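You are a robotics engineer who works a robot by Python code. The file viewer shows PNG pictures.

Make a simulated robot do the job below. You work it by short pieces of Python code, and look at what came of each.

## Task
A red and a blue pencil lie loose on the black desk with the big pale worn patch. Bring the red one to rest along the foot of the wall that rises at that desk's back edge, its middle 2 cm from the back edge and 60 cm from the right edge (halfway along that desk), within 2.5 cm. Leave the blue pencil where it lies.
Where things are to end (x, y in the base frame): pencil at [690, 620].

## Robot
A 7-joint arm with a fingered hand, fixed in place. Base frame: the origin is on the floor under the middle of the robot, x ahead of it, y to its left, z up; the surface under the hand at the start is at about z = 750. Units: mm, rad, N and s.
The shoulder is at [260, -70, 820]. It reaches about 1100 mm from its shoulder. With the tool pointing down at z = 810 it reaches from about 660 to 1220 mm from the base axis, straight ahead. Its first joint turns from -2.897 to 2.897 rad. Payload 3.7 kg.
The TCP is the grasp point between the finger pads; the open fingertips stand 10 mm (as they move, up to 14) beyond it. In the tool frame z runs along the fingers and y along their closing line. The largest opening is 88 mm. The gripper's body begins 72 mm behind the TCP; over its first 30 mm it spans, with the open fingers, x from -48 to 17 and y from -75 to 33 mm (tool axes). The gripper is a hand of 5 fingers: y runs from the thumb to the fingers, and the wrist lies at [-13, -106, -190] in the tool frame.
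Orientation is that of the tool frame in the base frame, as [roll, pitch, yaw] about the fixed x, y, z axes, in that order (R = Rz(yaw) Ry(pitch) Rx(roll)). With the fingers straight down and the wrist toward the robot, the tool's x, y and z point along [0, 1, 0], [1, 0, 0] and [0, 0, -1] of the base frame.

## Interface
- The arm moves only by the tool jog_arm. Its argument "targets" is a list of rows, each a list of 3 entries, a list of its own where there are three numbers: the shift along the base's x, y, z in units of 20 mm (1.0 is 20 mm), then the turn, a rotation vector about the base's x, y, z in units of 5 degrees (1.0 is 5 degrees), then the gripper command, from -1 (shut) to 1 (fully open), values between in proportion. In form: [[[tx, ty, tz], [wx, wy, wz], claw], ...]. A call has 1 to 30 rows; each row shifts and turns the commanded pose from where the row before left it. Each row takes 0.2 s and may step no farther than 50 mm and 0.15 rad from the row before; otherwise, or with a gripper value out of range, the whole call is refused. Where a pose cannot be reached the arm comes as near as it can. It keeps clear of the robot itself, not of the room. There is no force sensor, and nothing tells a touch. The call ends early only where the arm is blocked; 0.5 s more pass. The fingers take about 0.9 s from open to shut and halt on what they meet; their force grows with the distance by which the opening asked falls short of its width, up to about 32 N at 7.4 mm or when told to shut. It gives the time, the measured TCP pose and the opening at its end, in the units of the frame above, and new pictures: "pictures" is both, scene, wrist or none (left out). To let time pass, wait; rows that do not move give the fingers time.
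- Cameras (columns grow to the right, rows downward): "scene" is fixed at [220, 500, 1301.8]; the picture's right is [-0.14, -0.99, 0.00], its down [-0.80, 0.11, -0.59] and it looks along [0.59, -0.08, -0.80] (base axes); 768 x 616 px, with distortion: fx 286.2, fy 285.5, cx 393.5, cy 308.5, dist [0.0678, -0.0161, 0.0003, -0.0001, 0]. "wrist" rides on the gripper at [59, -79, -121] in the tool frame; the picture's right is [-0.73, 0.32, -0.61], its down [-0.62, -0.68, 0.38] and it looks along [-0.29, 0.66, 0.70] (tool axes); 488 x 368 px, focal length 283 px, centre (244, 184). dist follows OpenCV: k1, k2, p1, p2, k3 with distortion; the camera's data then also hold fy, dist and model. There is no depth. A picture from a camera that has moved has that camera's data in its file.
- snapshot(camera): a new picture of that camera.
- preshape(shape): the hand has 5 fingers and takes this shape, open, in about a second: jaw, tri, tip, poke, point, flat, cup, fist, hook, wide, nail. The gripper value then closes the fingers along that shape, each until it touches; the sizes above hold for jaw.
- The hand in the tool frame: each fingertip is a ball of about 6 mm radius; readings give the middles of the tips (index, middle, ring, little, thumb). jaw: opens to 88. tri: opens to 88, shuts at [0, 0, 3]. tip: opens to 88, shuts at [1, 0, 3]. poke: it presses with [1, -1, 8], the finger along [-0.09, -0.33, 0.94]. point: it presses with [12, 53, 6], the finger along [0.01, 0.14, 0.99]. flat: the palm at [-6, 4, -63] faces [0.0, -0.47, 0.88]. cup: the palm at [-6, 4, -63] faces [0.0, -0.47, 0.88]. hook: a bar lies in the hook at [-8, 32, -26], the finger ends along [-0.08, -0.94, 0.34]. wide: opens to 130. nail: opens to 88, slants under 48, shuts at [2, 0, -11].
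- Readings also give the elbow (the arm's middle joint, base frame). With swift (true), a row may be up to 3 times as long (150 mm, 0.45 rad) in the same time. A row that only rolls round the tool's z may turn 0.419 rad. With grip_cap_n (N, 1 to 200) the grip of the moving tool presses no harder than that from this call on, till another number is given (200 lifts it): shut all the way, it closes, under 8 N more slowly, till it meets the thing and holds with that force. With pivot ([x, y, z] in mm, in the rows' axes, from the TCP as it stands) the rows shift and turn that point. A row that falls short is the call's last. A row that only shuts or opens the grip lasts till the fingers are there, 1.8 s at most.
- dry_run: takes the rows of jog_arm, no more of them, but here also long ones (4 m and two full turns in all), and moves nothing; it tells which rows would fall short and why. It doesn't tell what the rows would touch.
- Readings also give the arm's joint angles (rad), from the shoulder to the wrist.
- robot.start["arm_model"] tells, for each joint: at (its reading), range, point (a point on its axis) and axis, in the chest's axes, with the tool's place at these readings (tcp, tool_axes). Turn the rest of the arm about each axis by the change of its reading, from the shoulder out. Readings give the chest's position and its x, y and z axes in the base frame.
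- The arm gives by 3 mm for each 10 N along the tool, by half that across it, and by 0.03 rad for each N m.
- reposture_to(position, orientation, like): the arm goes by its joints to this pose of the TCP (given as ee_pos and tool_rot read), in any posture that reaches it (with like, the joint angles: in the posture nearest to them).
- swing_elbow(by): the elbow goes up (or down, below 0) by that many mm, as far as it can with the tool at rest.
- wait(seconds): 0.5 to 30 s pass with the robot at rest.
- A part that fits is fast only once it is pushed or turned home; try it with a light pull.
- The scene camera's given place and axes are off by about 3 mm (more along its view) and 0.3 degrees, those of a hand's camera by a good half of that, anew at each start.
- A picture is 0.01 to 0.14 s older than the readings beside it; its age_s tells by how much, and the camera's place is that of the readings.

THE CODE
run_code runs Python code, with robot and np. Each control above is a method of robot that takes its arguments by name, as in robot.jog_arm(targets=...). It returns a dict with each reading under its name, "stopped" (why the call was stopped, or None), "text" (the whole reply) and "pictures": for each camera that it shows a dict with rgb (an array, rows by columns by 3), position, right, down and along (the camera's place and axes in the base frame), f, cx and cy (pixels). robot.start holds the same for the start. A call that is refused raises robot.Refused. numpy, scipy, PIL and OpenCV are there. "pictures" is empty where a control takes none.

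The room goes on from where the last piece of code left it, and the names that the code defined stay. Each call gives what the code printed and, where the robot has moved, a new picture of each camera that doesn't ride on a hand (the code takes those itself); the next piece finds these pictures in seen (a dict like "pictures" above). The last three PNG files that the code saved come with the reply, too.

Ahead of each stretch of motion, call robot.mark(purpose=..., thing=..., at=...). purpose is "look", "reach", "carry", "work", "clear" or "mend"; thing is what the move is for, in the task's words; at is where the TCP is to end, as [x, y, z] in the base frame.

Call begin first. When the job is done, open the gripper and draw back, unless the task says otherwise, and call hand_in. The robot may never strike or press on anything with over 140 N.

Request:
begin()

```text
The code runs in /workdir/runs/start0.
t: 0.0
ee_pos: [632.2, 160.2, 919.8]
tool_rot: [-3.141, 0.001, 1.572]
opening: 87.7
shape: jaw
fingertips: [[4.8, 49.7, 1.7], [-8.6, 50.1, 3.0], [-23.4, 49.5, 0.2], [-36.0, 47.4, -16.0], [-0.7, -50.0, 0.9]]
joint angles: [-0.442, -0.166, 0.218, 2.274, -0.644, 0.597, 1.127]
elbow: [222.2, -74.6, 1288.0]
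chest position: [261.1, 0.4, 818.6]
chest axes: [[1.0, 0.0004, -0.0008], [-0.0004, 1.0, 0.0001], [0.0008, -0.0001, 1.0]]
at 0 s; pictures: scene
```

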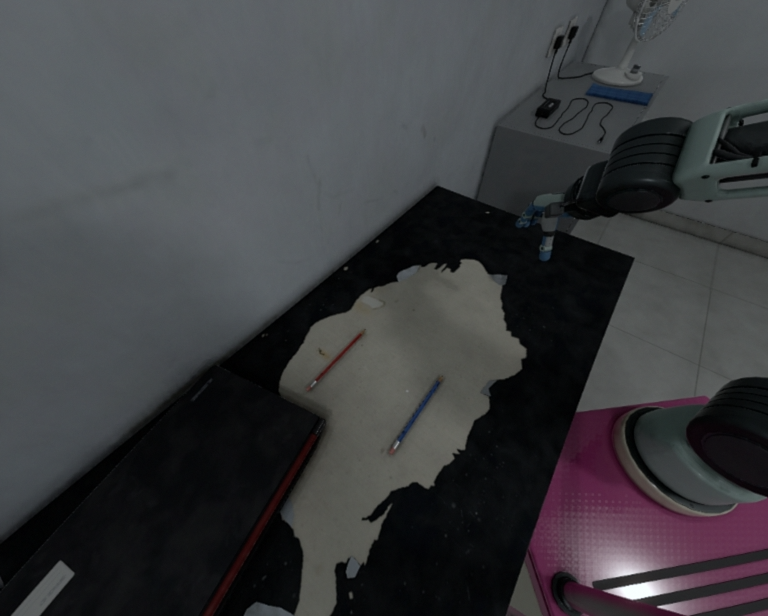

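```python
import cv2, json
from PIL import Image
print(robot.start.keys())
print(robot.start['arm_model'])
s=robot.snapshot(camera='scene'); w=robot.snapshot(camera='wrist')
print(s['text'], w['text'])
S=s['pictures']['scene']; W=w['pictures']['wrist']
for k,v in S.items():
    if k!='rgb': print(k,v)
for k,v in W.items():
    if k!='rgb': print(k,v)
def crop(P,box,sc,name,gamma=0.6):
    a=P['rgb'][box[1]:box[3],box[0]:box[2]].astype(float)/255
    a=(a**gamma*255).astype(np.uint8)
    a=cv2.resize(a,None,fx=sc,fy=sc,interpolation=cv2.INTER_CUBIC)
    Image.fromarray(a).save(name)
crop(S,(0,0,768,616),2,'a.png')
crop(S,(180,240,480,480),4,'b.png')
crop(W,(0,0,488,368),2,'c.png')
```

```text
dict_keys(['stopped', 'text', 't', 'ee_pos', 'tool_rot', 'opening', 'shape', 'fingertips', 'joint angles', 'elbow', 'chest position', 'chest axes', 'pictures', 'arm_model'])
{'at': [-0.44104, -0.16563, 0.21834, 2.27381, -0.64438, 0.5969, 1.12678], 'range': [[-2.86234, 2.86234], [-1.46608, 2.05949], [-2.56563, 2.56563], [0.03491, 2.56563], [-2.86234, 2.86234], [-2.00713, 2.00713], [-3.00197, 3.00197]], 'point': [[-0.5, -69.9, -159.4], [-0.7, -69.9, 0.6], [-21.7, -79.8, 138.5], [-38.1, -77.3, 467.3], [69.6, 4.1, 435.1], [263.9, 147.2, 290.5], [306.0, 147.2, 234.6]], 'axis': [[0.0008, -0.0001, -1.0], [-0.4268, 0.9043, -0.0004], [-0.15, -0.0703, 0.9862], [-0.6099, 0.7917, -0.0363], [0.6907, 0.5085, -0.5142], [-0.721, 0.4294, -0.5438], [0.6025, 0.0011, -0.7981]], 'slides': [False, False, False, False, False, False, False], 'tcp': [369.9, 160.0, 100.8], 'tool_axes': [[-0.0007, 1.0, 0.0008], [1.0, 0.0007, 0.0009], [0.0009, 0.0008, -1.0]]}
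taken taken
position [ 220.   500.  1301.8]
right [-0.1389 -0.9903  0.    ]
down [-0.7961  0.1117 -0.5947]
along [ 0.589  -0.0826 -0.8039]
f 286.2
cx 393.5
cy 308.5
fy 285.5
dist [ 0.0678 -0.0161  0.0003 -0.0001  0.    ]
model radial
age_s 0.039
position [ 552.6  218.9 1040.3]
right [ 0.3245 -0.7254  0.6071]
down [-0.6807 -0.6247 -0.3826]
along [ 0.6568 -0.289  -0.6965]
f 283.3
cx 244.0
cy 184.0
age_s 0.015
at 0 s; pictures: a.png, b.png, c.png
```

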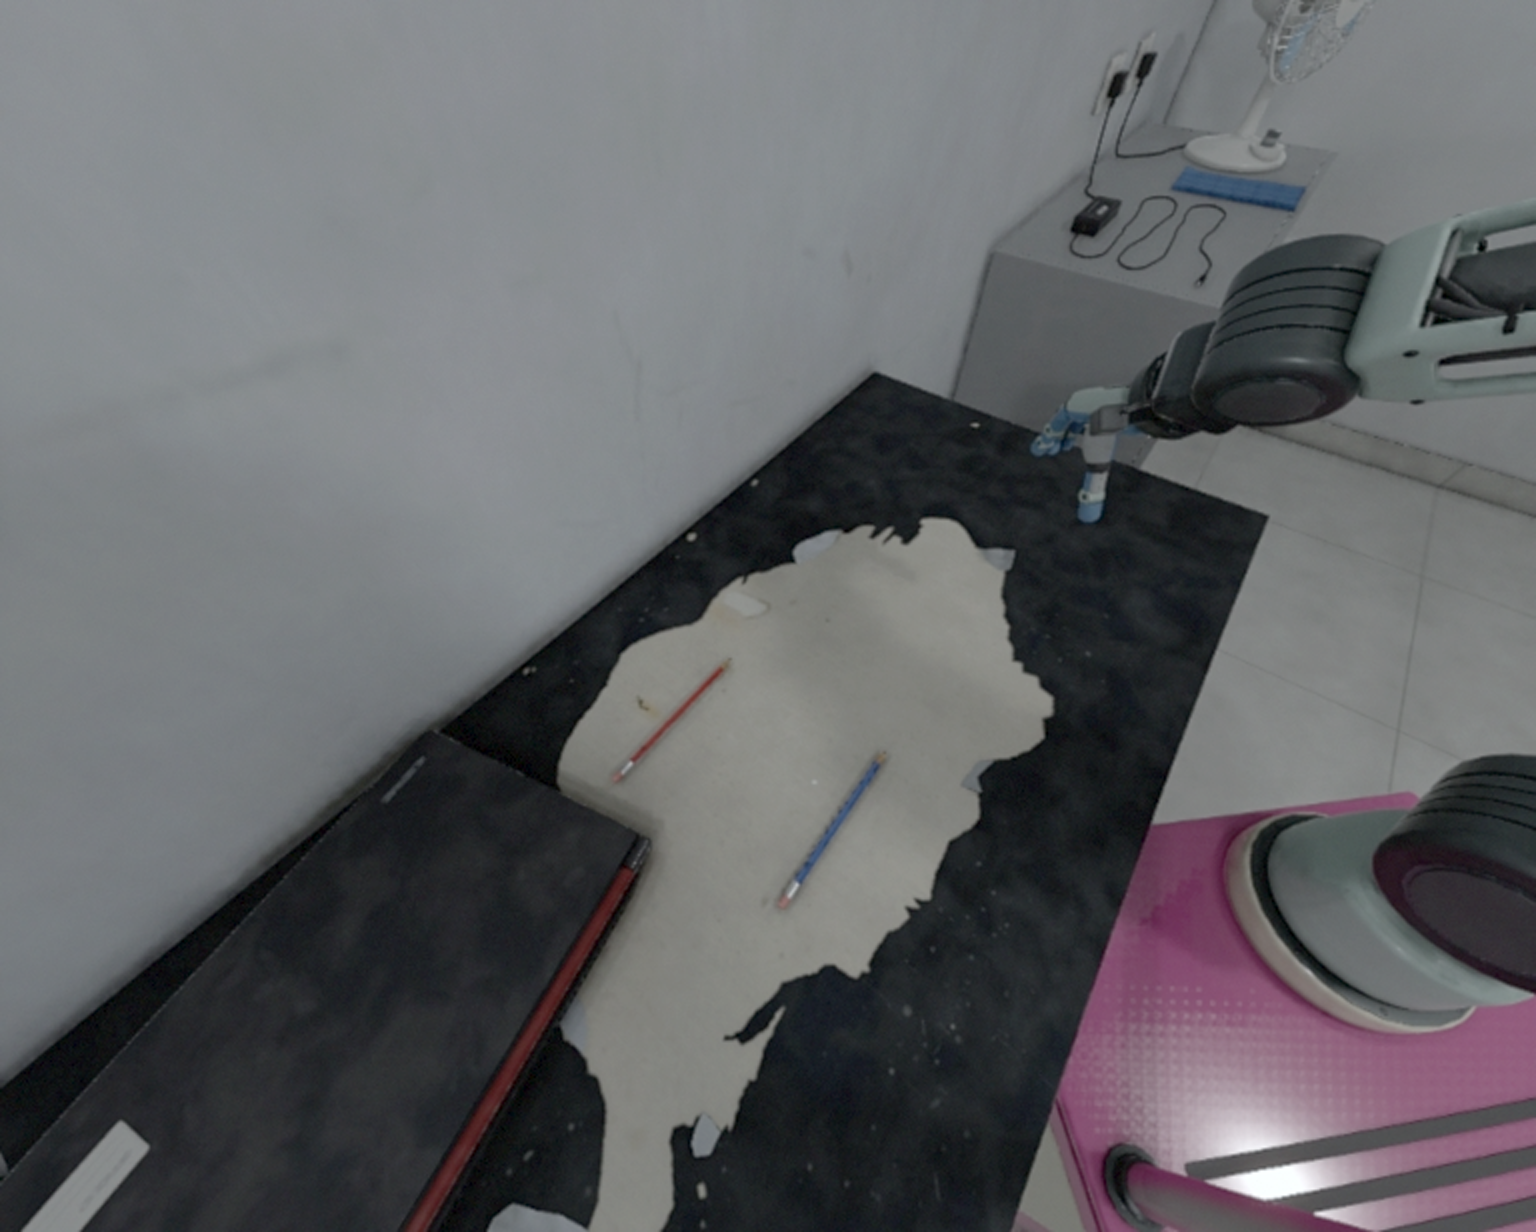

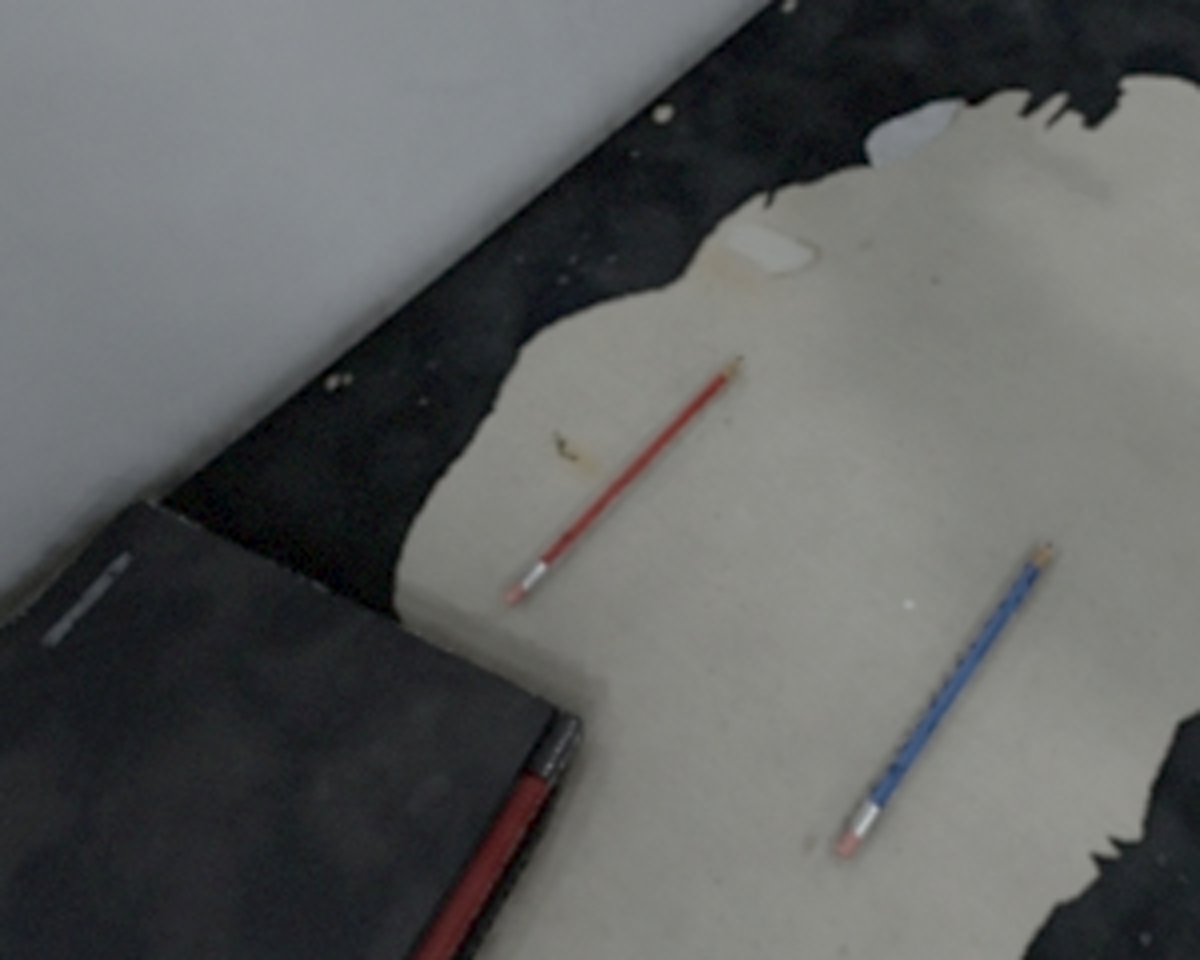

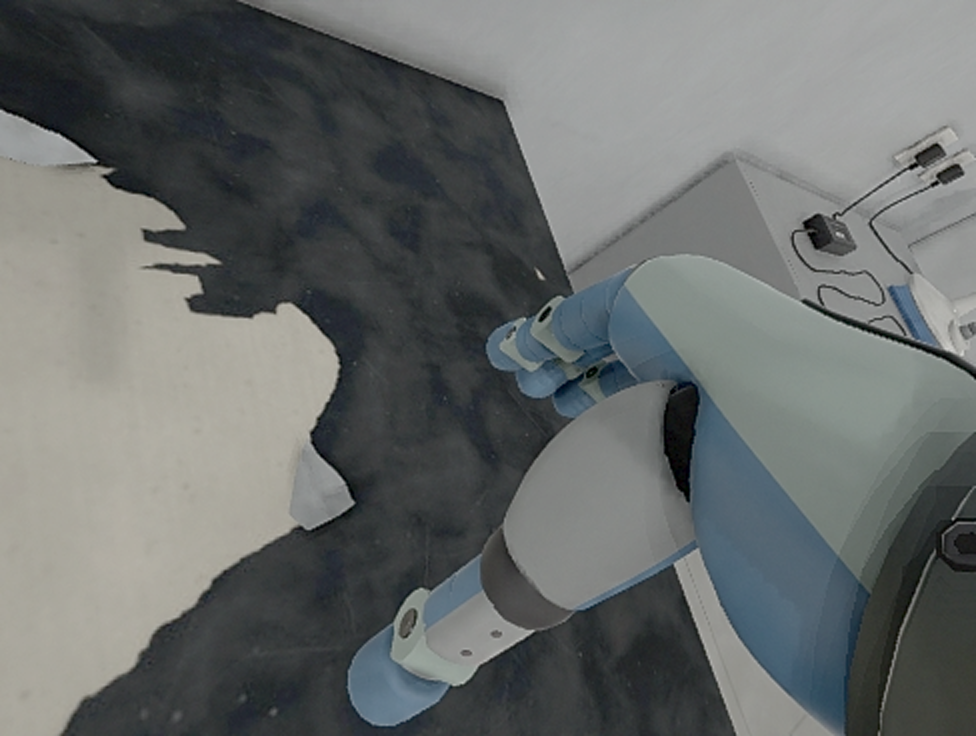

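```python
def ray(P,u,v):
    if 'dist' in P:
        K=np.array([[P['f'],0,P['cx']],[0,P.get('fy',P['f']),P['cy']],[0,0,1]])
        x,y=cv2.undistortPointsIter(np.array([[[u,v]]],float),K,np.array(P['dist'],float),None,None,(3,100,1e-9))[0,0]
    else:
        x,y=(u-P['cx'])/P['f'],(v-P['cy'])/P['f']
    d=x*np.array(P['right'])+y*np.array(P['down'])+np.array(P['along'])
    return np.array(P['position'],float),d/np.linalg.norm(d)
def bp(P,u,v,z=750):
    o,d=ray(P,u,v); return o+d*(z-o[2])/d[2]
def proj(P,X):
    X=np.array(X,float)-np.array(P['position'])
    x,y,z=X@np.array(P['right']),X@np.array(P['down']),X@np.array(P['along'])
    x/=z;y/=z
    if 'dist' in P:
        k1,k2,p1,p2,k3=P['dist']; r2=x*x+y*y; f=1+k1*r2+k2*r2**2+k3*r2**3
        x,y=x*f+2*p1*x*y+p2*(r2+2*x*x), y*f+p1*(r2+2*y*y)+2*p2*x*y
    return np.array([P['cx']+P['f']*x,P['cy']+P.get('fy',P['f'])*y])
def tri(obs):
    A=np.zeros((3,3));b=np.zeros(3);rs=[]
    for P,u,v in obs:
        o,d=ray(P,u,v);M=np.eye(3)-np.outer(d,d);A+=M;b+=M@o;rs.append((o,M))
    X=np.linalg.solve(A,b); return X.round(1),[round(float(np.linalg.norm(M@(X-o))),1) for o,M in rs]
np.set_printoptions(suppress=True,precision=2)
def c4(x,y): return 180+(x+.5)/4-.5,240+(y+.5)/4-.5
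def c2(x,y): return (x+.5)/2-.5,(y+.5)/2-.5
for n,p,z in [('red tip',c4(742,357),754),('red eraser',c4(508,602),754),('blue tip',c4(1050,544),754),('blue er',c4(842,855),754),
  ('corner BR',c2(875,372),750),('corner FR',c2(1267,516),750),('back edge',c4(770,3),750),('back edge',c4(440,275),750),('back edge',c4(165,497),750),('back edge',c2(5,1085),750),('front edge',c2(1015,1220),750),
  ('lap c1',c4(143,500),775),('lap c2',c4(578,718),775),('lap e',c2(3,1175),775),('lap f',c2(420,1230),775)]:
    print(n,bp(S,*p,z))
print(tri([(S,*c2(875,372)),(W,*c2(504,100))]))
print(tri([(S,*c2(975,425)),(W,*c2(540,274))]))
print(tri([(S,*c2(1015,550)),(W,*c2(354,502))]))
print(tri([(S,*c2(920,520)),(W,*c2(279,304))]))
print(proj(S,[690,620,754]))
```

```text
red tip [573.43 515.17 754.  ]
red eraser [448.62 638.76 754.  ]
blue tip [440.43 369.98 754.  ]
blue er [316.11 492.35 754.  ]
corner BR [1126.67  220.29  750.  ]
corner FR [ 702.15 -208.01  750.  ]
back edge [876.74 470.44 750.  ]
back edge [659.01 687.94 750.  ]
back edge [533.14 814.24 750.  ]
back edge [ 289.55 1055.15  750.  ]
front edge [118.19 364.31 750.  ]
lap c1 [518.87 809.94 775.  ]
lap c2 [382.38 600.61 775.  ]
lap e [ 236.05 1003.83  775.  ]
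lap f [171.3 735.6 775. ]
(array([1154. ,  211.6,  735.1]), [1.6, 1.6])
(array([987.9,  82.5, 726.2]), [0.2, 0.2])
(array([680. , 141.5, 761.4]), [2.4, 2.4])
(array([764.8, 237.6, 743.5]), [4.0, 4.0])
[318.65 294.32]
at 0 s; pictures: none, as the robot has not moved
```

```python
def projN(P,X):
    X=X-np.array(P['position'])
    x,y,z=X@np.array(P['right']),X@np.array(P['down']),X@np.array(P['along'])
    x=x/z;y=y/z
    if 'dist' in P:
        k1,k2,p1,p2,k3=P['dist']; r2=x*x+y*y; f=1+k1*r2+k2*r2**2+k3*r2**3
        x,y=x*f+2*p1*x*y+p2*(r2+2*x*x), y*f+p1*(r2+2*y*y)+2*p2*x*y
    u=P['cx']+P['f']*x; v=P['cy']+P.get('fy',P['f'])*y
    u=np.where(z>0,u,-1)
    return u.astype(np.float32),v.astype(np.float32)
nW=np.array([1,1,0])/2**.5; tW=np.array([1,-1,0])/2**.5
def ortho(P,z,t0,t1,n0,n1,res=1.0):
    T,N=np.meshgrid(np.arange(t0,t1,res),np.arange(n1,n0,-res))
    X=T[...,None]*tW+N[...,None]*nW+np.array([0,0,z])
    u,v=projN(P,X)
    return cv2.remap(P['rgb'],u,v,cv2.INTER_CUBIC)
def gam(a,g=0.6): return ((a/255.)**g*255).astype(np.uint8)
a=ortho(S,750,-450,700,300,1020); b=ortho(W,750,-450,700,300,1020)
Image.fromarray(np.vstack([gam(a),gam(b)])).save('a.png')
for z in range(730,775,5):
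    a=ortho(S,z,150,480,520,900); b=ortho(W,z,150,480,520,900)
    ga=cv2.cvtColor(a,cv2.COLOR_RGB2GRAY).astype(np.float32); gb=cv2.cvtColor(b,cv2.COLOR_RGB2GRAY).astype(np.float32)
    m=(cv2.erode((gb>0).astype(np.uint8),np.ones((5,5)))>0)
    print(z,np.corrcoef(ga[m],gb[m])[0,1])
```

```text
730 0.9439584395005528
735 0.9515011556619667
740 0.9561873708233135
745 0.9513070123490004
750 0.9399658006778902
755 0.9266894484678947
760 0.9093370650409452
765 0.891151258171561
770 0.8728024238230521
at 0 s; pictures: a.png
```

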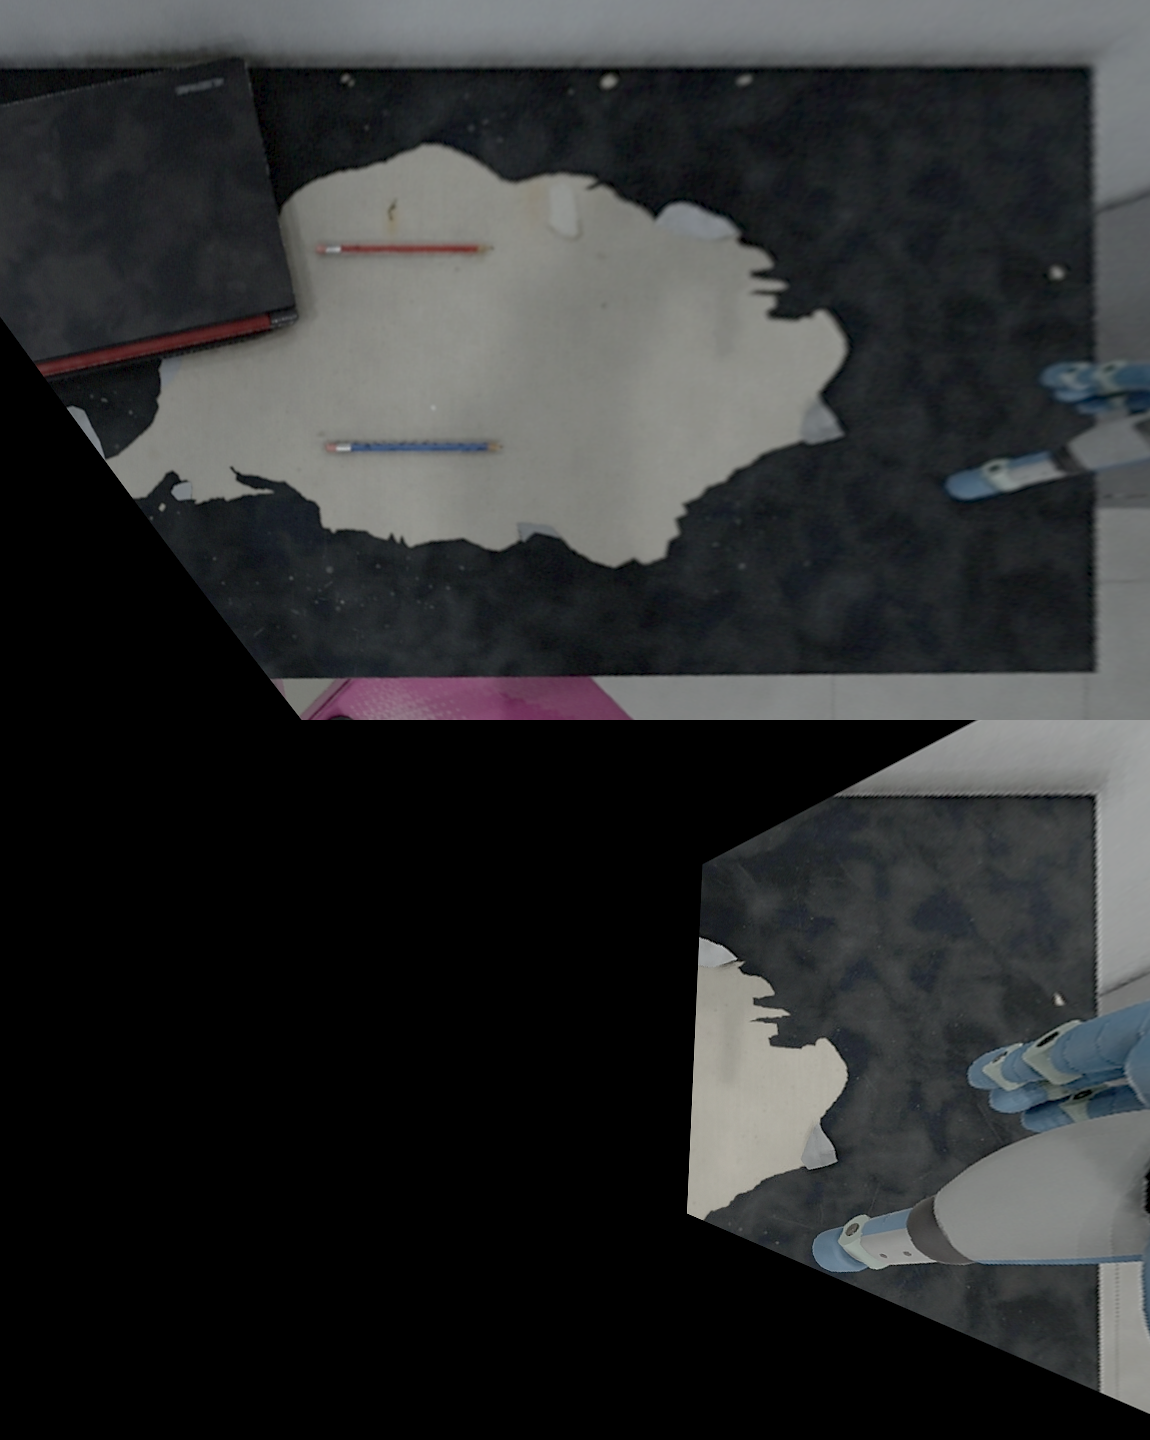

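```python
from scipy.spatial.transform import Rotation as Rot
def Rof(r): return Rot.from_euler('xyz',r['tool_rot'])
R0=Rof(robot.start); p0=np.array(robot.start['ee_pos'])
Rg=Rot.from_matrix(np.array([-tW,nW,[0,0,-1]]).T)
def Rtilt(deg): return Rot.from_rotvec(tW*np.radians(deg))*Rg
print(Rtilt(25).as_matrix())
def row(pa,Ra,pb,Rb,claw): return [list(map(float,(np.array(pb)-pa)/20)),list(map(float,(Rb*Ra.inv()).as_rotvec()/np.radians(5))),float(claw)]
ps=[(p0,R0),(np.array([511,577,820.]),Rg),(np.array([511,577,750.]),Rg),(np.array([511,577,790.]),Rg),(np.array([690,620,790.]),Rtilt(28)),(np.array([690,620,750.]),Rtilt(28))]
print(robot.dry_run(targets=[row(*ps[i],*ps[i+1],-0.5) for i in range(len(ps)-1)])['text'])
robot.mark(purpose='reach',thing='red pencil',at=[511,577,750])
r=robot.preshape(shape='nail'); print(r['text'])
S1=robot.snapshot(camera='scene')['pictures']['scene']; W1=robot.snapshot(camera='wrist')['pictures']['wrist']
crop(S1,(490,160,640,280),7,'a.png'); crop(W1,(0,0,488,368),2,'b.png',0.8)
```

```text
[[-0.71  0.64  0.3 ]
 [ 0.71  0.64  0.3 ]
 [-0.    0.42 -0.91]]
every row is in reach
fingertips at the last pose, as now bent (base frame): [[716.0, 654.0, 771.0], [727.0, 646.0, 771.0], [736.0, 635.0, 774.0], [739.0, 619.0, 787.0], [658.0, 589.0, 726.0]]
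t: 0.9
ee_pos: [632.0, 160.0, 920.0]
tool_rot: [-3.14, 0.001, 1.57]
opening: 88.0
shape: nail
fingertips: [[1.5, 48.9, 2.1], [-7.0, -2.2, -35.0], [-21.0, -7.1, -41.8], [-31.3, -7.5, -48.3], [-0.7, -50.0, 0.9]]
joint angles: [-0.442, -0.166, 0.218, 2.274, -0.642, 0.599, 1.126]
elbow: [226.2, -79.3, 1286.9]
chest position: [261.1, 0.3, 818.6]
chest axes: [[1.0, 0.0, -0.0008], [0.0, 1.0, 0.0001], [0.0008, -0.0001, 1.0]]
at 1 s; pictures: scene, a.png, b.png
```

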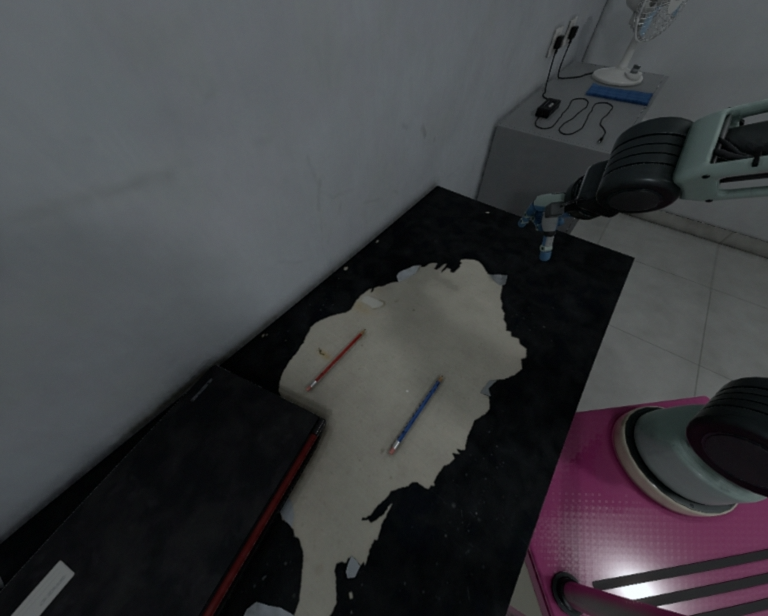

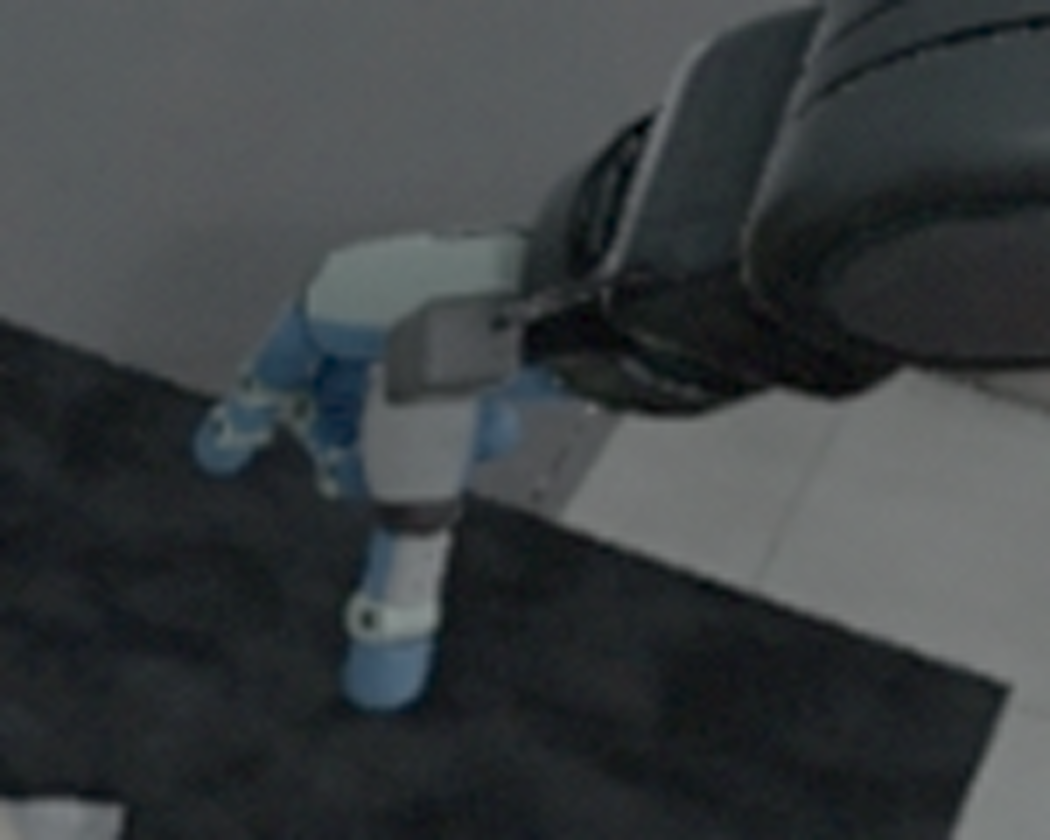

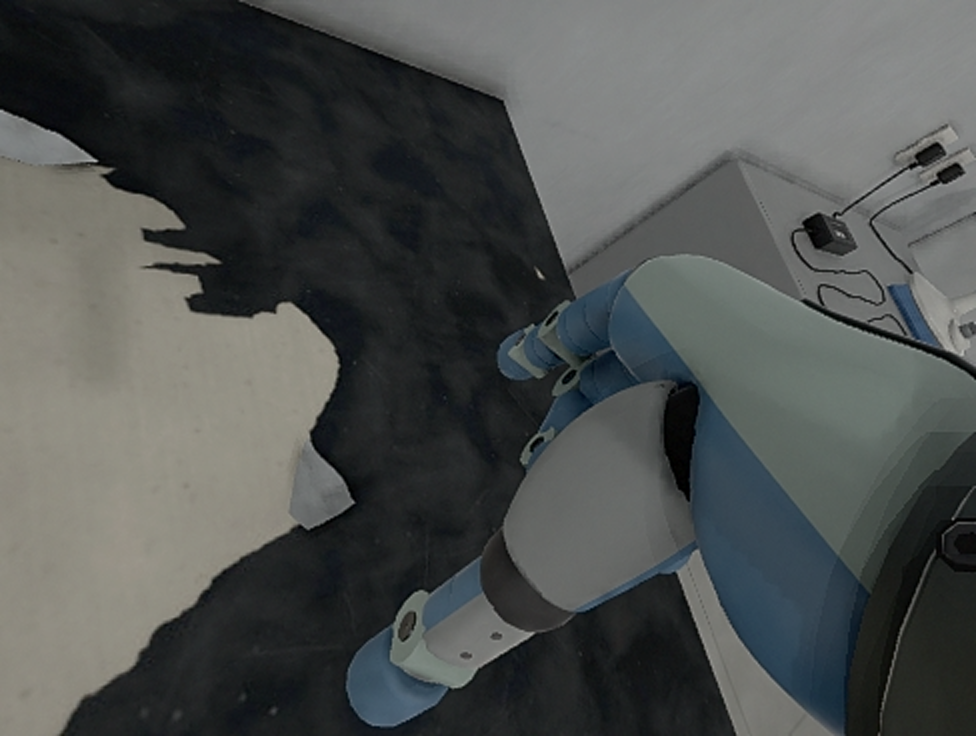

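```python
from scipy.spatial.transform import Slerp
cmd={'p':p0.copy(),'R':R0,'c':1.0}
def cl(o): return 2*o/88-1
def ease(n):
    v=np.minimum(np.minimum(np.arange(n)+0.7,n-np.arange(n)-0.3),2.5); return np.cumsum(v)/v.sum()
def rows_of(poses):
    out=[];p,R=cmd['p'],cmd['R']
    for q,Q,c in poses:
        out.append(row(p,R,q,Q,c)); p,R=np.array(q,float),Q
    return out
def go(poses,**kw):
    rows=rows_of(poses)
    r=robot.jog_arm(targets=rows,**kw)
    cmd['p']=np.array(poses[-1][0],float);cmd['R']=poses[-1][1];cmd['c']=poses[-1][2]
    print(r['text']); return r
def bez(pts,s):
    pts=[np.array(p,float) for p in pts]
    while len(pts)>1: pts=[a*(1-s)+b*s for a,b in zip(pts,pts[1:])]
    return pts[0]
def curve(ctrl,R1,c1,n,ss=None):
    pts=[cmd['p']]+ctrl
    u=np.linspace(0,1,400); C=np.array([bez(pts,s) for s in u]); L=np.r_[0,np.cumsum(np.linalg.norm(np.diff(C,axis=0),axis=1))]
    sl=Slerp([0,1],Rot.concatenate([cmd['R'],R1]))
    ss=ease(n) if ss is None else ss
    return [(bez(pts,np.interp(s*L[-1],L,u)),sl(min(s,1)),cmd['c']+(c1-cmd['c'])*min(s,1)) for s in ss]
P_=curve([[520,550,890],[509,575,805]],Rg,cl(19),13)
print([round(np.linalg.norm(r[0])*20) for r in rows_of(P_)])
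robot.mark(purpose='reach',thing='red pencil',at=[509,575,805])
r2=go(P_,pictures='both')
S2=r2['pictures']['scene'];W2=r2['pictures']['wrist']
S2=robot.snapshot(camera='scene')['pictures']['scene']; W2=robot.snapshot(camera='wrist')['pictures']['wrist']
crop(S2,(260,260,460,440),5,'a.png'); crop(W2,(0,0,488,368),3,'b.png',0.8)
```

```text
[12, 29, 42, 42, 42, 42, 42, 42, 42, 42, 42, 28, 12]
t: 4.8
ee_pos: [506.3, 575.6, 806.1]
tool_rot: [-3.141, -0.002, 2.353]
opening: 19.2
shape: nail
fingertips: [[1.7, 16.1, -11.0], [-7.6, -4.0, -38.8], [-21.3, -6.5, -46.1], [-30.8, -8.2, -52.1], [1.8, -16.2, -11.4]]
joint angles: [-0.885, 0.492, 0.496, 1.798, -1.115, 0.569, 1.358]
elbow: [403.8, 138.1, 1214.4]
joints allow a turn about the tool's z of: [2.793, -3.84]
chest position: [260.8, -0.6, 819.2]
chest axes: [[1.0, 0.0, -0.0009], [0.0, 1.0, -0.0007], [0.0009, 0.0007, 1.0]]
at 5 s; pictures: scene, a.png, b.png
```

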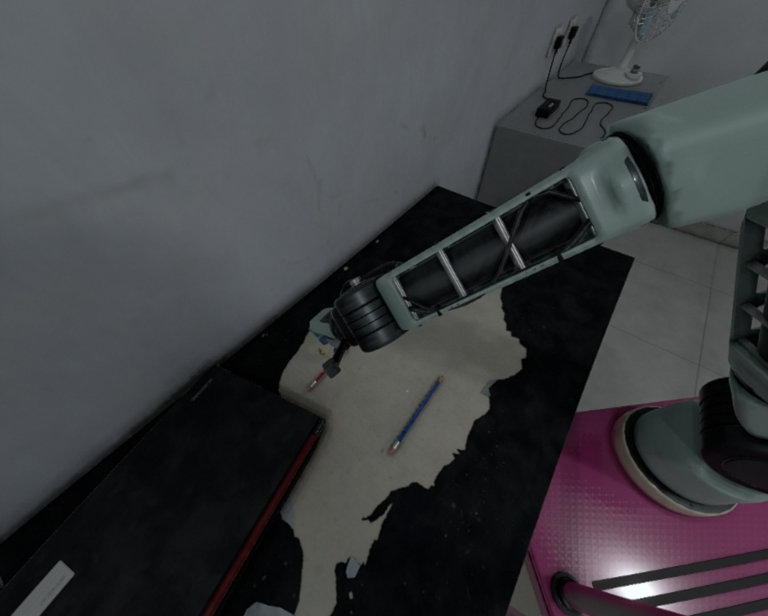

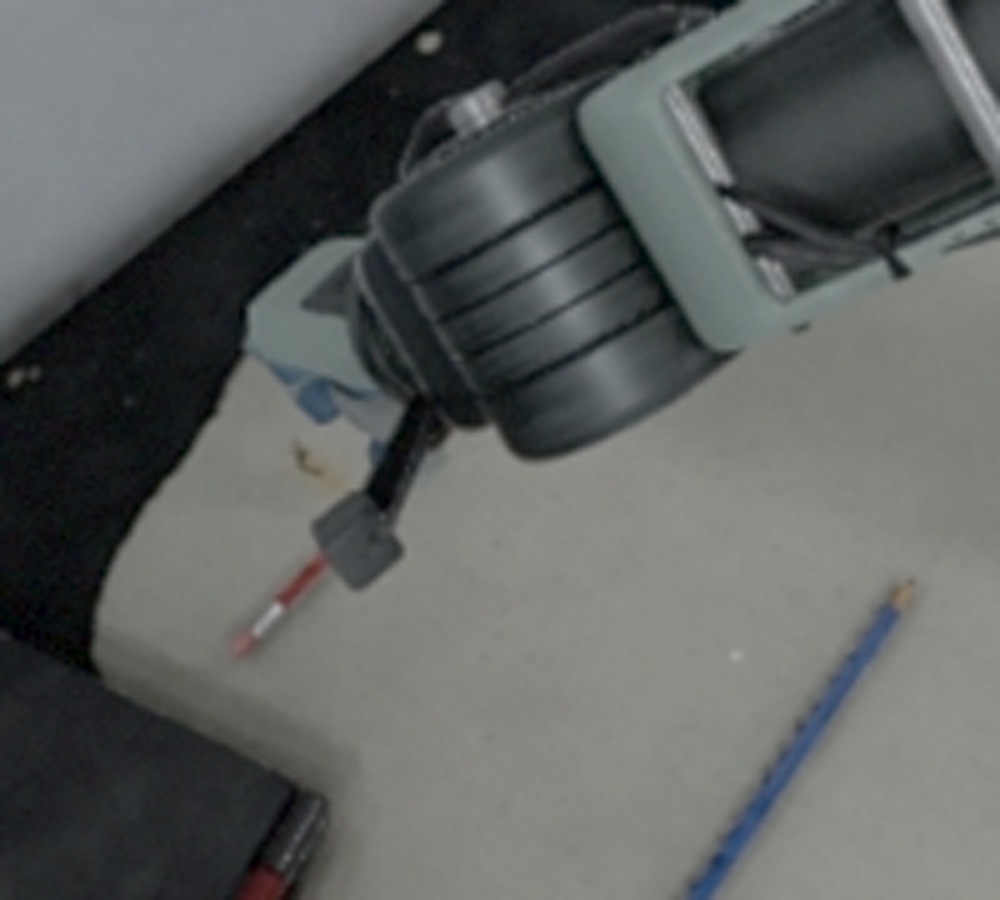

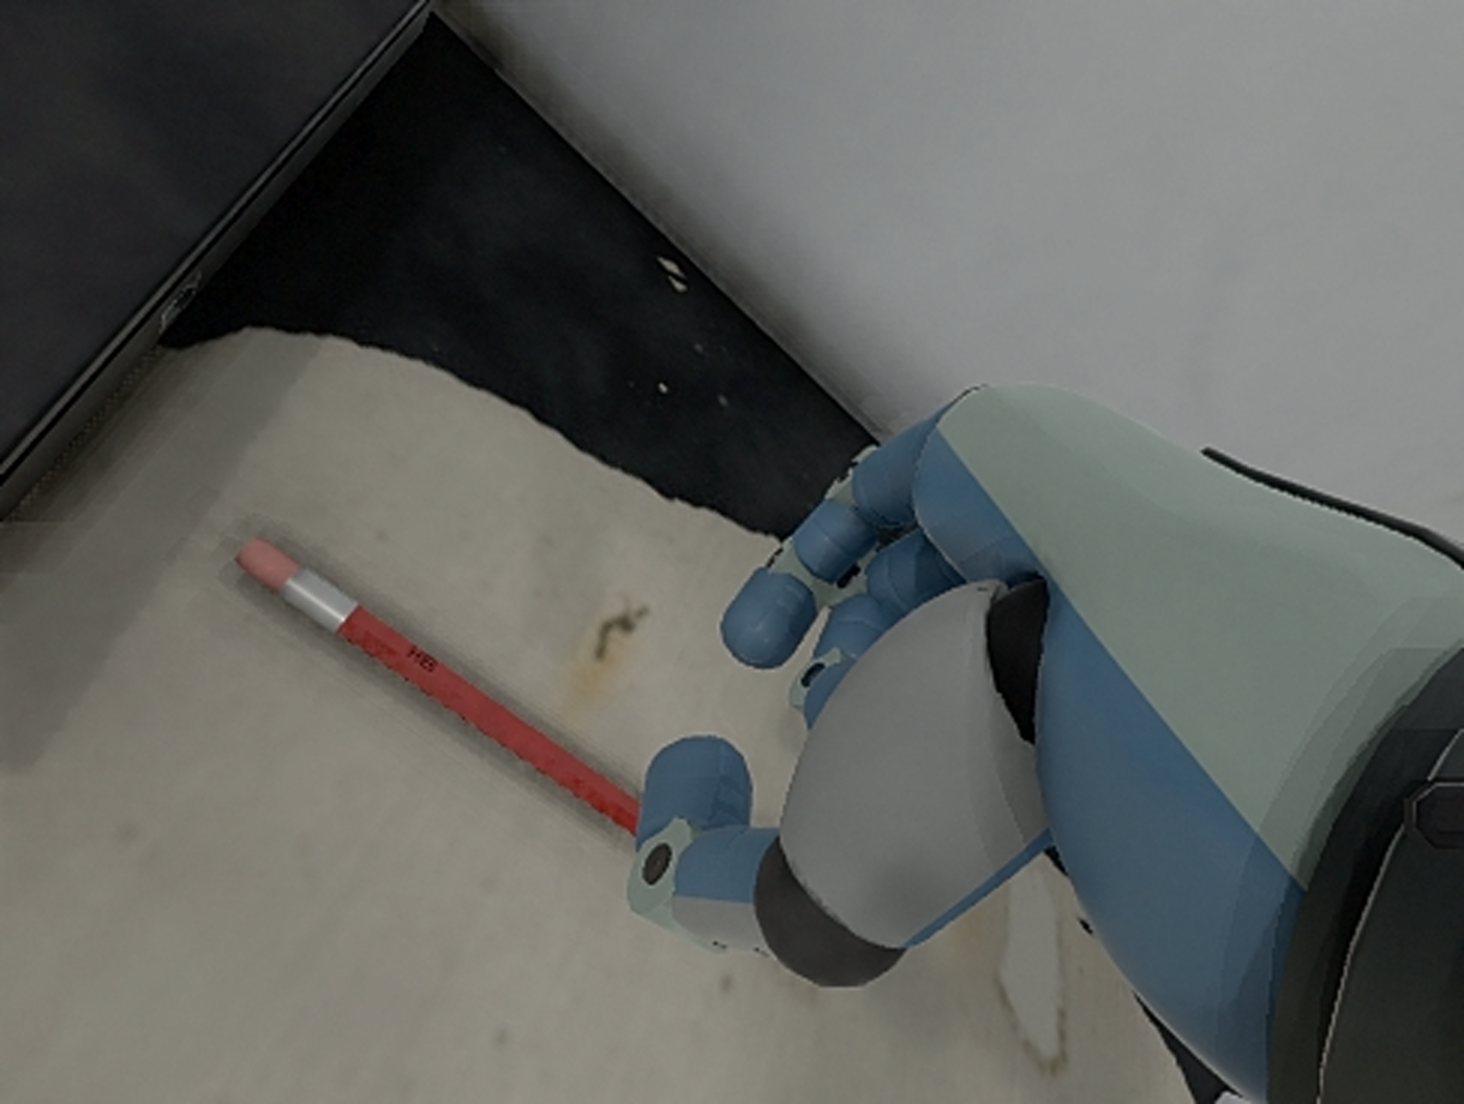

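```python
def c3(x,y): return (x+.5)/3-.5,(y+.5)/3-.5
def tn(X): return np.array([X@tW,X@nW,X[2]])
print(W2['position'], tn(np.array(r2['ee_pos'])))
for z in (745,750,755):
    print(z,[tn(bp(W2,*c3(*p),z+3.7)) for p in [(243,550),(350,619),(636,817)]], [tn(bp(W2,*c3(*p),z)) for p in [(500,72),(700,272),(875,437)]])
    print('  scene',[tn(bp(S,*c4(*p),z+3.7)) for p in [(508,602),(545,564),(742,357)]])
a=ortho(S,750,-220,180,700,980,0.4); b=ortho(W2,750,-220,180,700,980,0.4)
Image.fromarray(np.vstack([gam(a),gam(b)])).save('a.png')
print(tri([(S,*c4(545,564)),(W2,*c3(350,619))]))
print(tri([(S,*c4(333,382)),(W2,*c3(671,266))]))
print(tri([(S,*c4(424,401)),(W2,*c3(662,387))]))
print(tri([(S,*c4(563,447)),(W2,*c3(612,625))]))
Rm=Rof(r2); pm=np.array(r2['ee_pos'])
def toolplane(P,u,v,x,Rm,pm):
    o,d=ray(P,u,v); o=Rm.inv().apply(o-pm); d=Rm.inv().apply(d); return o+d*(x-o[0])/d[0]
for n,p in [('thumb IP',(657,863)),('thumb IP out',(632,905)),('thumb tip',(700,738)),('thumb ball',(698,785)),('index ball',(765,625)),('DIP',(775,560)),('PIP',(862,452)),('knuckle',(975,387)),('thumb mcp',(835,985))]:
    print(n,[toolplane(W2,*c3(*p),x,Rm,pm) for x in (2,8)])
img=cv2.resize(gam(W2['rgb'],0.6),None,fx=6,fy=6,interpolation=cv2.INTER_CUBIC)
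for f in r2['fingertips']:
    q=(proj(W2,pm+Rm.apply(f))+.5)*6; cv2.circle(img,tuple(int(x) for x in q),4,(255,255,0),-1)
Image.fromarray(img[700:2050,1100:2200]).save('b.png')
```

```text
[409.5 562.  927.2] [-49.   765.02 806.1 ]
745 [array([-130.32,  767.68,  748.7 ]), array([-105.97,  768.59,  748.7 ]), array([-27.22, 768.7 , 748.7 ])] [array([-181.1 ,  956.19,  745.  ]), array([-90.15, 953.45, 745.  ]), array([  2.04, 955.51, 745.  ])]
  scene [array([-133.83,  771.41,  748.7 ]), array([-109.52,  771.25,  748.7 ]), array([ 43.51, 772.28, 748.7 ])]
750 [array([-129.69,  765.42,  753.7 ]), array([-106.02,  766.3 ,  753.7 ]), array([-29.47, 766.41, 753.7 ])] [array([-179.09,  948.8 ,  750.  ]), array([-90.63, 946.13, 750.  ]), array([ -0.97, 948.14, 750.  ])]
  scene [array([-134.41,  769.04,  753.7 ]), array([-110.32,  768.88,  753.7 ]), array([ 41.32, 769.9 , 753.7 ])]
755 [array([-129.06,  763.16,  758.7 ]), array([-106.07,  764.02,  758.7 ]), array([-31.73, 764.12, 758.7 ])] [array([-177.08,  941.41,  755.  ]), array([-91.12, 938.82, 755.  ]), array([ -3.99, 940.77, 755.  ])]
  scene [array([-134.99,  766.67,  758.7 ]), array([-111.12,  766.51,  758.7 ]), array([ 39.14, 767.52, 758.7 ])]
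(array([477. , 626.7, 726.1]), [1.4, 1.4])
(array([601.2, 744.1, 738.8]), [2.0, 2.0])
(array([582.7, 693.9, 735.9]), [1.8, 1.8])
(array([549.4, 619.1, 721.6]), [1.8, 1.8])
thumb IP [array([  2.  , -30.76,  -9.03]), array([  8.  , -35.78, -20.84])]
thumb IP out [array([  2.  , -37.05,  -6.78]), array([  8.  , -41.4 , -18.83])]
thumb tip [array([ 2.  , -7.53, -6.05]), array([  8.  , -15.  , -18.18])]
thumb ball [array([  2.  , -17.99, -11.8 ]), array([  8.  , -24.36, -23.32])]
index ball [array([  2.  ,  15.38, -12.55]), array([  8.  ,   5.49, -24.  ])]
DIP [array([ 2.  , 36.04, -6.02]), array([  8.  ,  23.96, -18.16])]
PIP [array([  2.  ,  58.52, -23.65]), array([  8.  ,  44.07, -33.92])]
knuckle [array([  2.  ,  55.05, -52.99]), array([  8.  ,  40.96, -60.17])]
thumb mcp [array([  2.  , -49.81, -53.89]), array([  8.  , -52.82, -60.97])]
at 5 s; pictures: a.png, b.png
```

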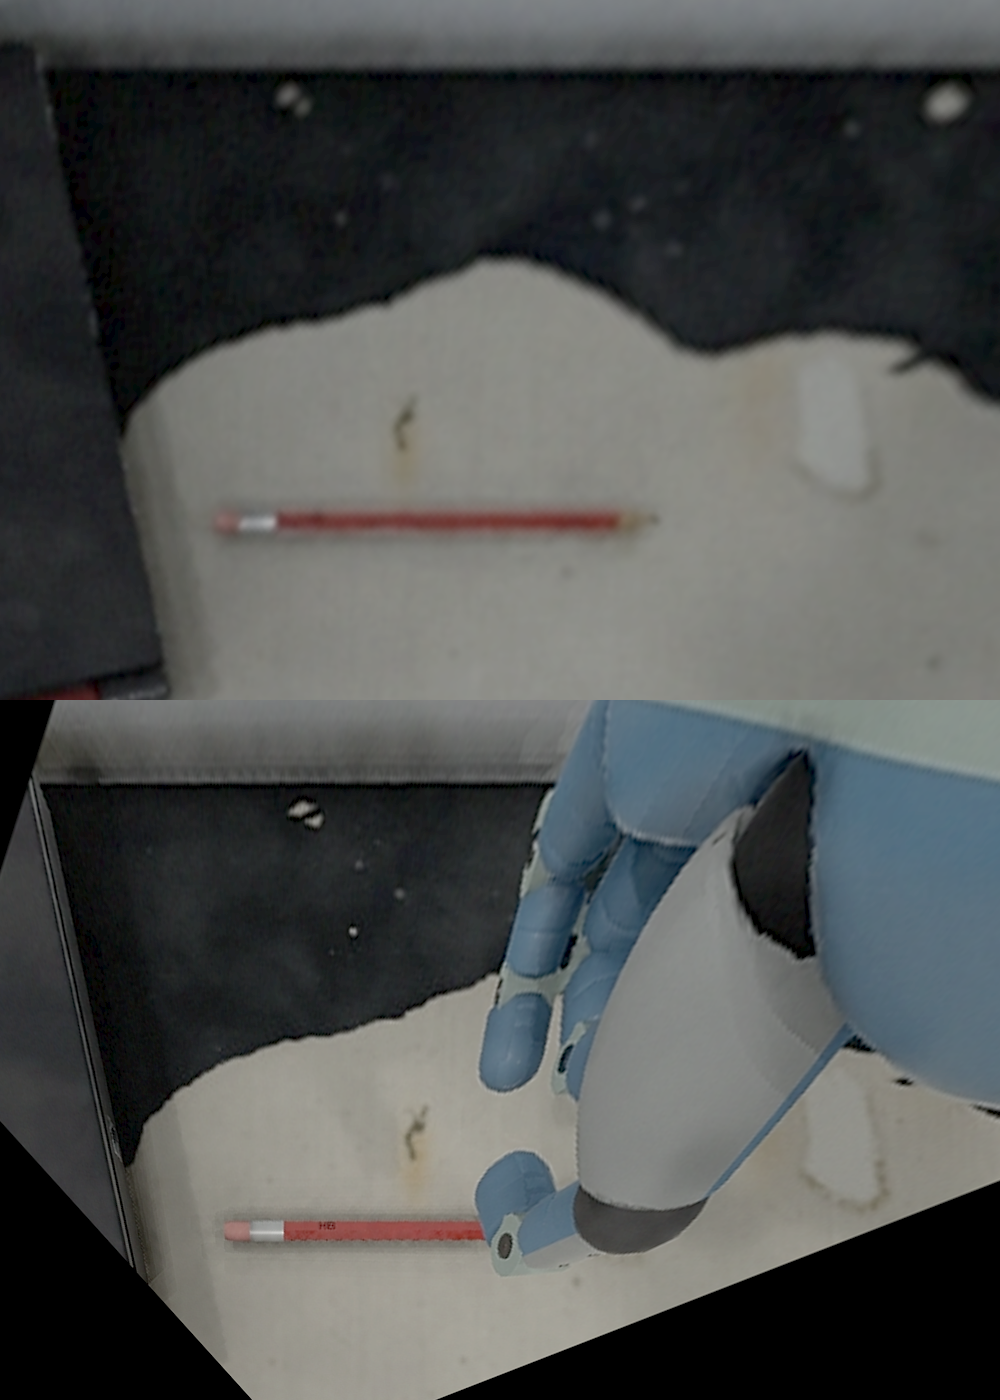

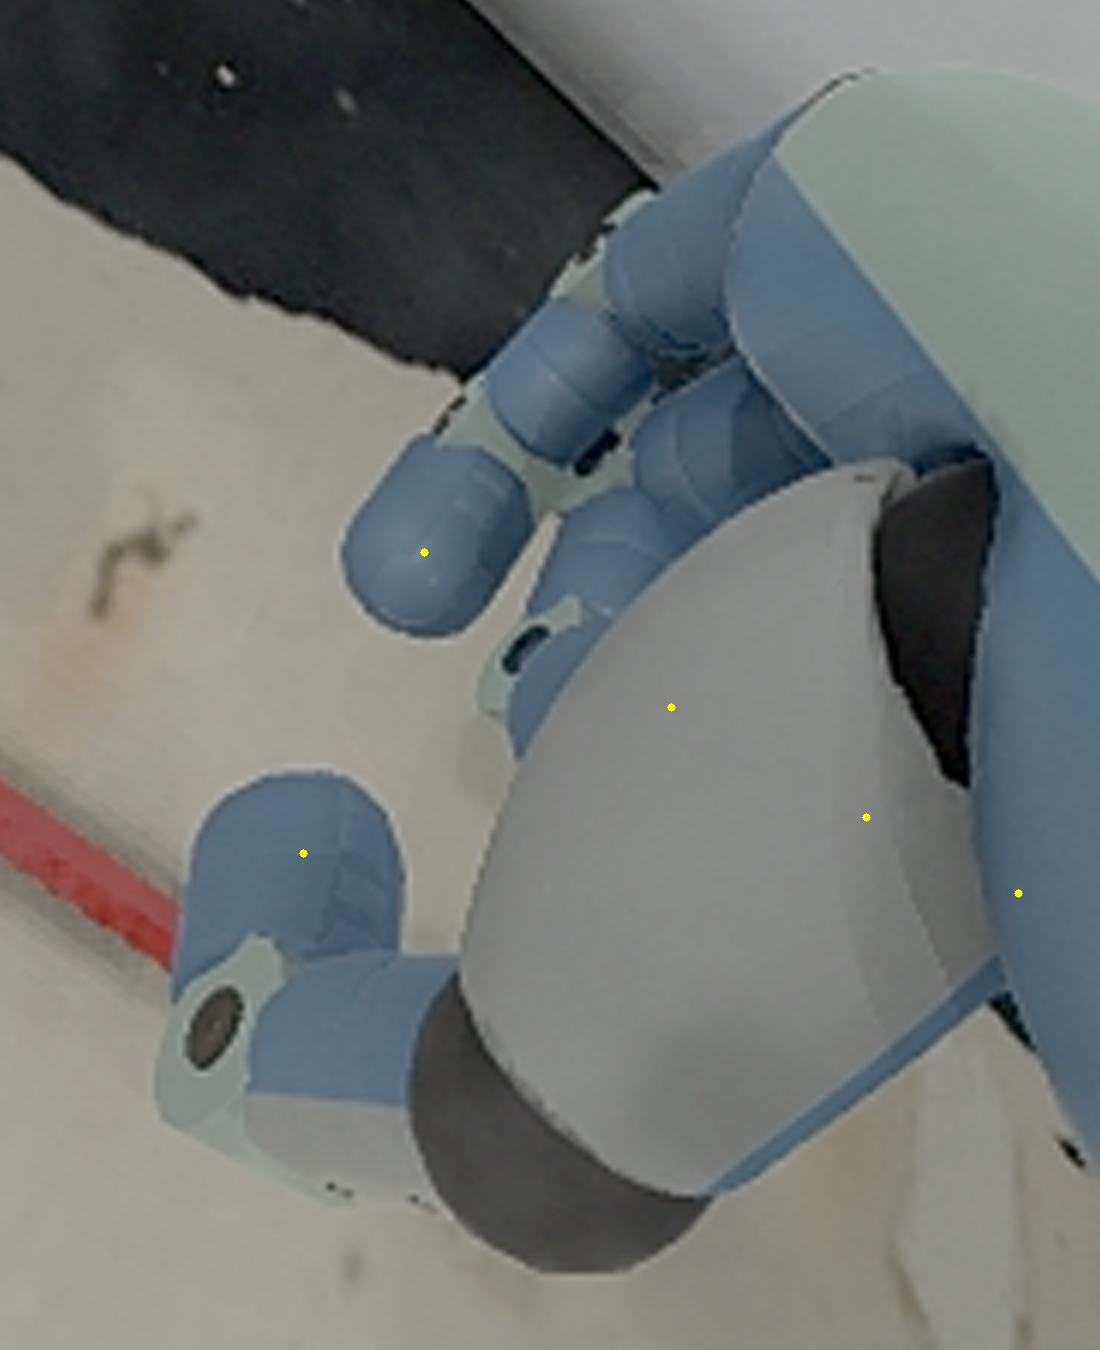

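```python
def xy(t,n,z): return t*tW+n*nW+np.array([0,0,z])
g=xy(-41.5,766.6,752); print(g, tn(cmd['p']))
robot.mark(purpose='reach',thing='red pencil',at=[round(g[0]),round(g[1]),745])
r3=go(curve([[g[0],g[1],790],g],Rg,cl(19),5),pictures='none')
W3=robot.snapshot(camera='wrist')['pictures']['wrist']
print(tn(np.array(r3['ee_pos'])))
crop(W3,(0,0,488,368),3,'b.png',0.8)
a=ortho(W2,750,-180,20,720,960,0.3); b=ortho(W3,750,-180,20,720,960,0.3)
Image.fromarray(np.hstack([gam(a),gam(b)])).save('a.png')
```

```text
[512.72 571.41 752.  ] [-46.67 766.5  805.  ]
t: 6.0
ee_pos: [511.8, 571.0, 752.3]
tool_rot: [3.141, -0.001, 2.355]
opening: 19.2
shape: nail
fingertips: [[1.7, 16.1, -11.0], [-7.6, -4.0, -38.8], [-21.3, -6.5, -46.1], [-30.8, -8.2, -52.1], [1.8, -16.2, -11.4]]
joint angles: [-0.944, 0.543, 0.405, 1.847, -1.265, 0.49, 1.524]
elbow: [407.6, 163.1, 1198.7]
joints allow a turn about the tool's z of: [2.967, -3.84]
chest position: [260.8, -0.6, 819.2]
chest axes: [[1.0, 0.0, -0.001], [0.0, 1.0, -0.0008], [0.001, 0.0008, 1.0]]
[-41.86 765.66 752.3 ]
at 6 s; pictures: scene, b.png, a.png
```

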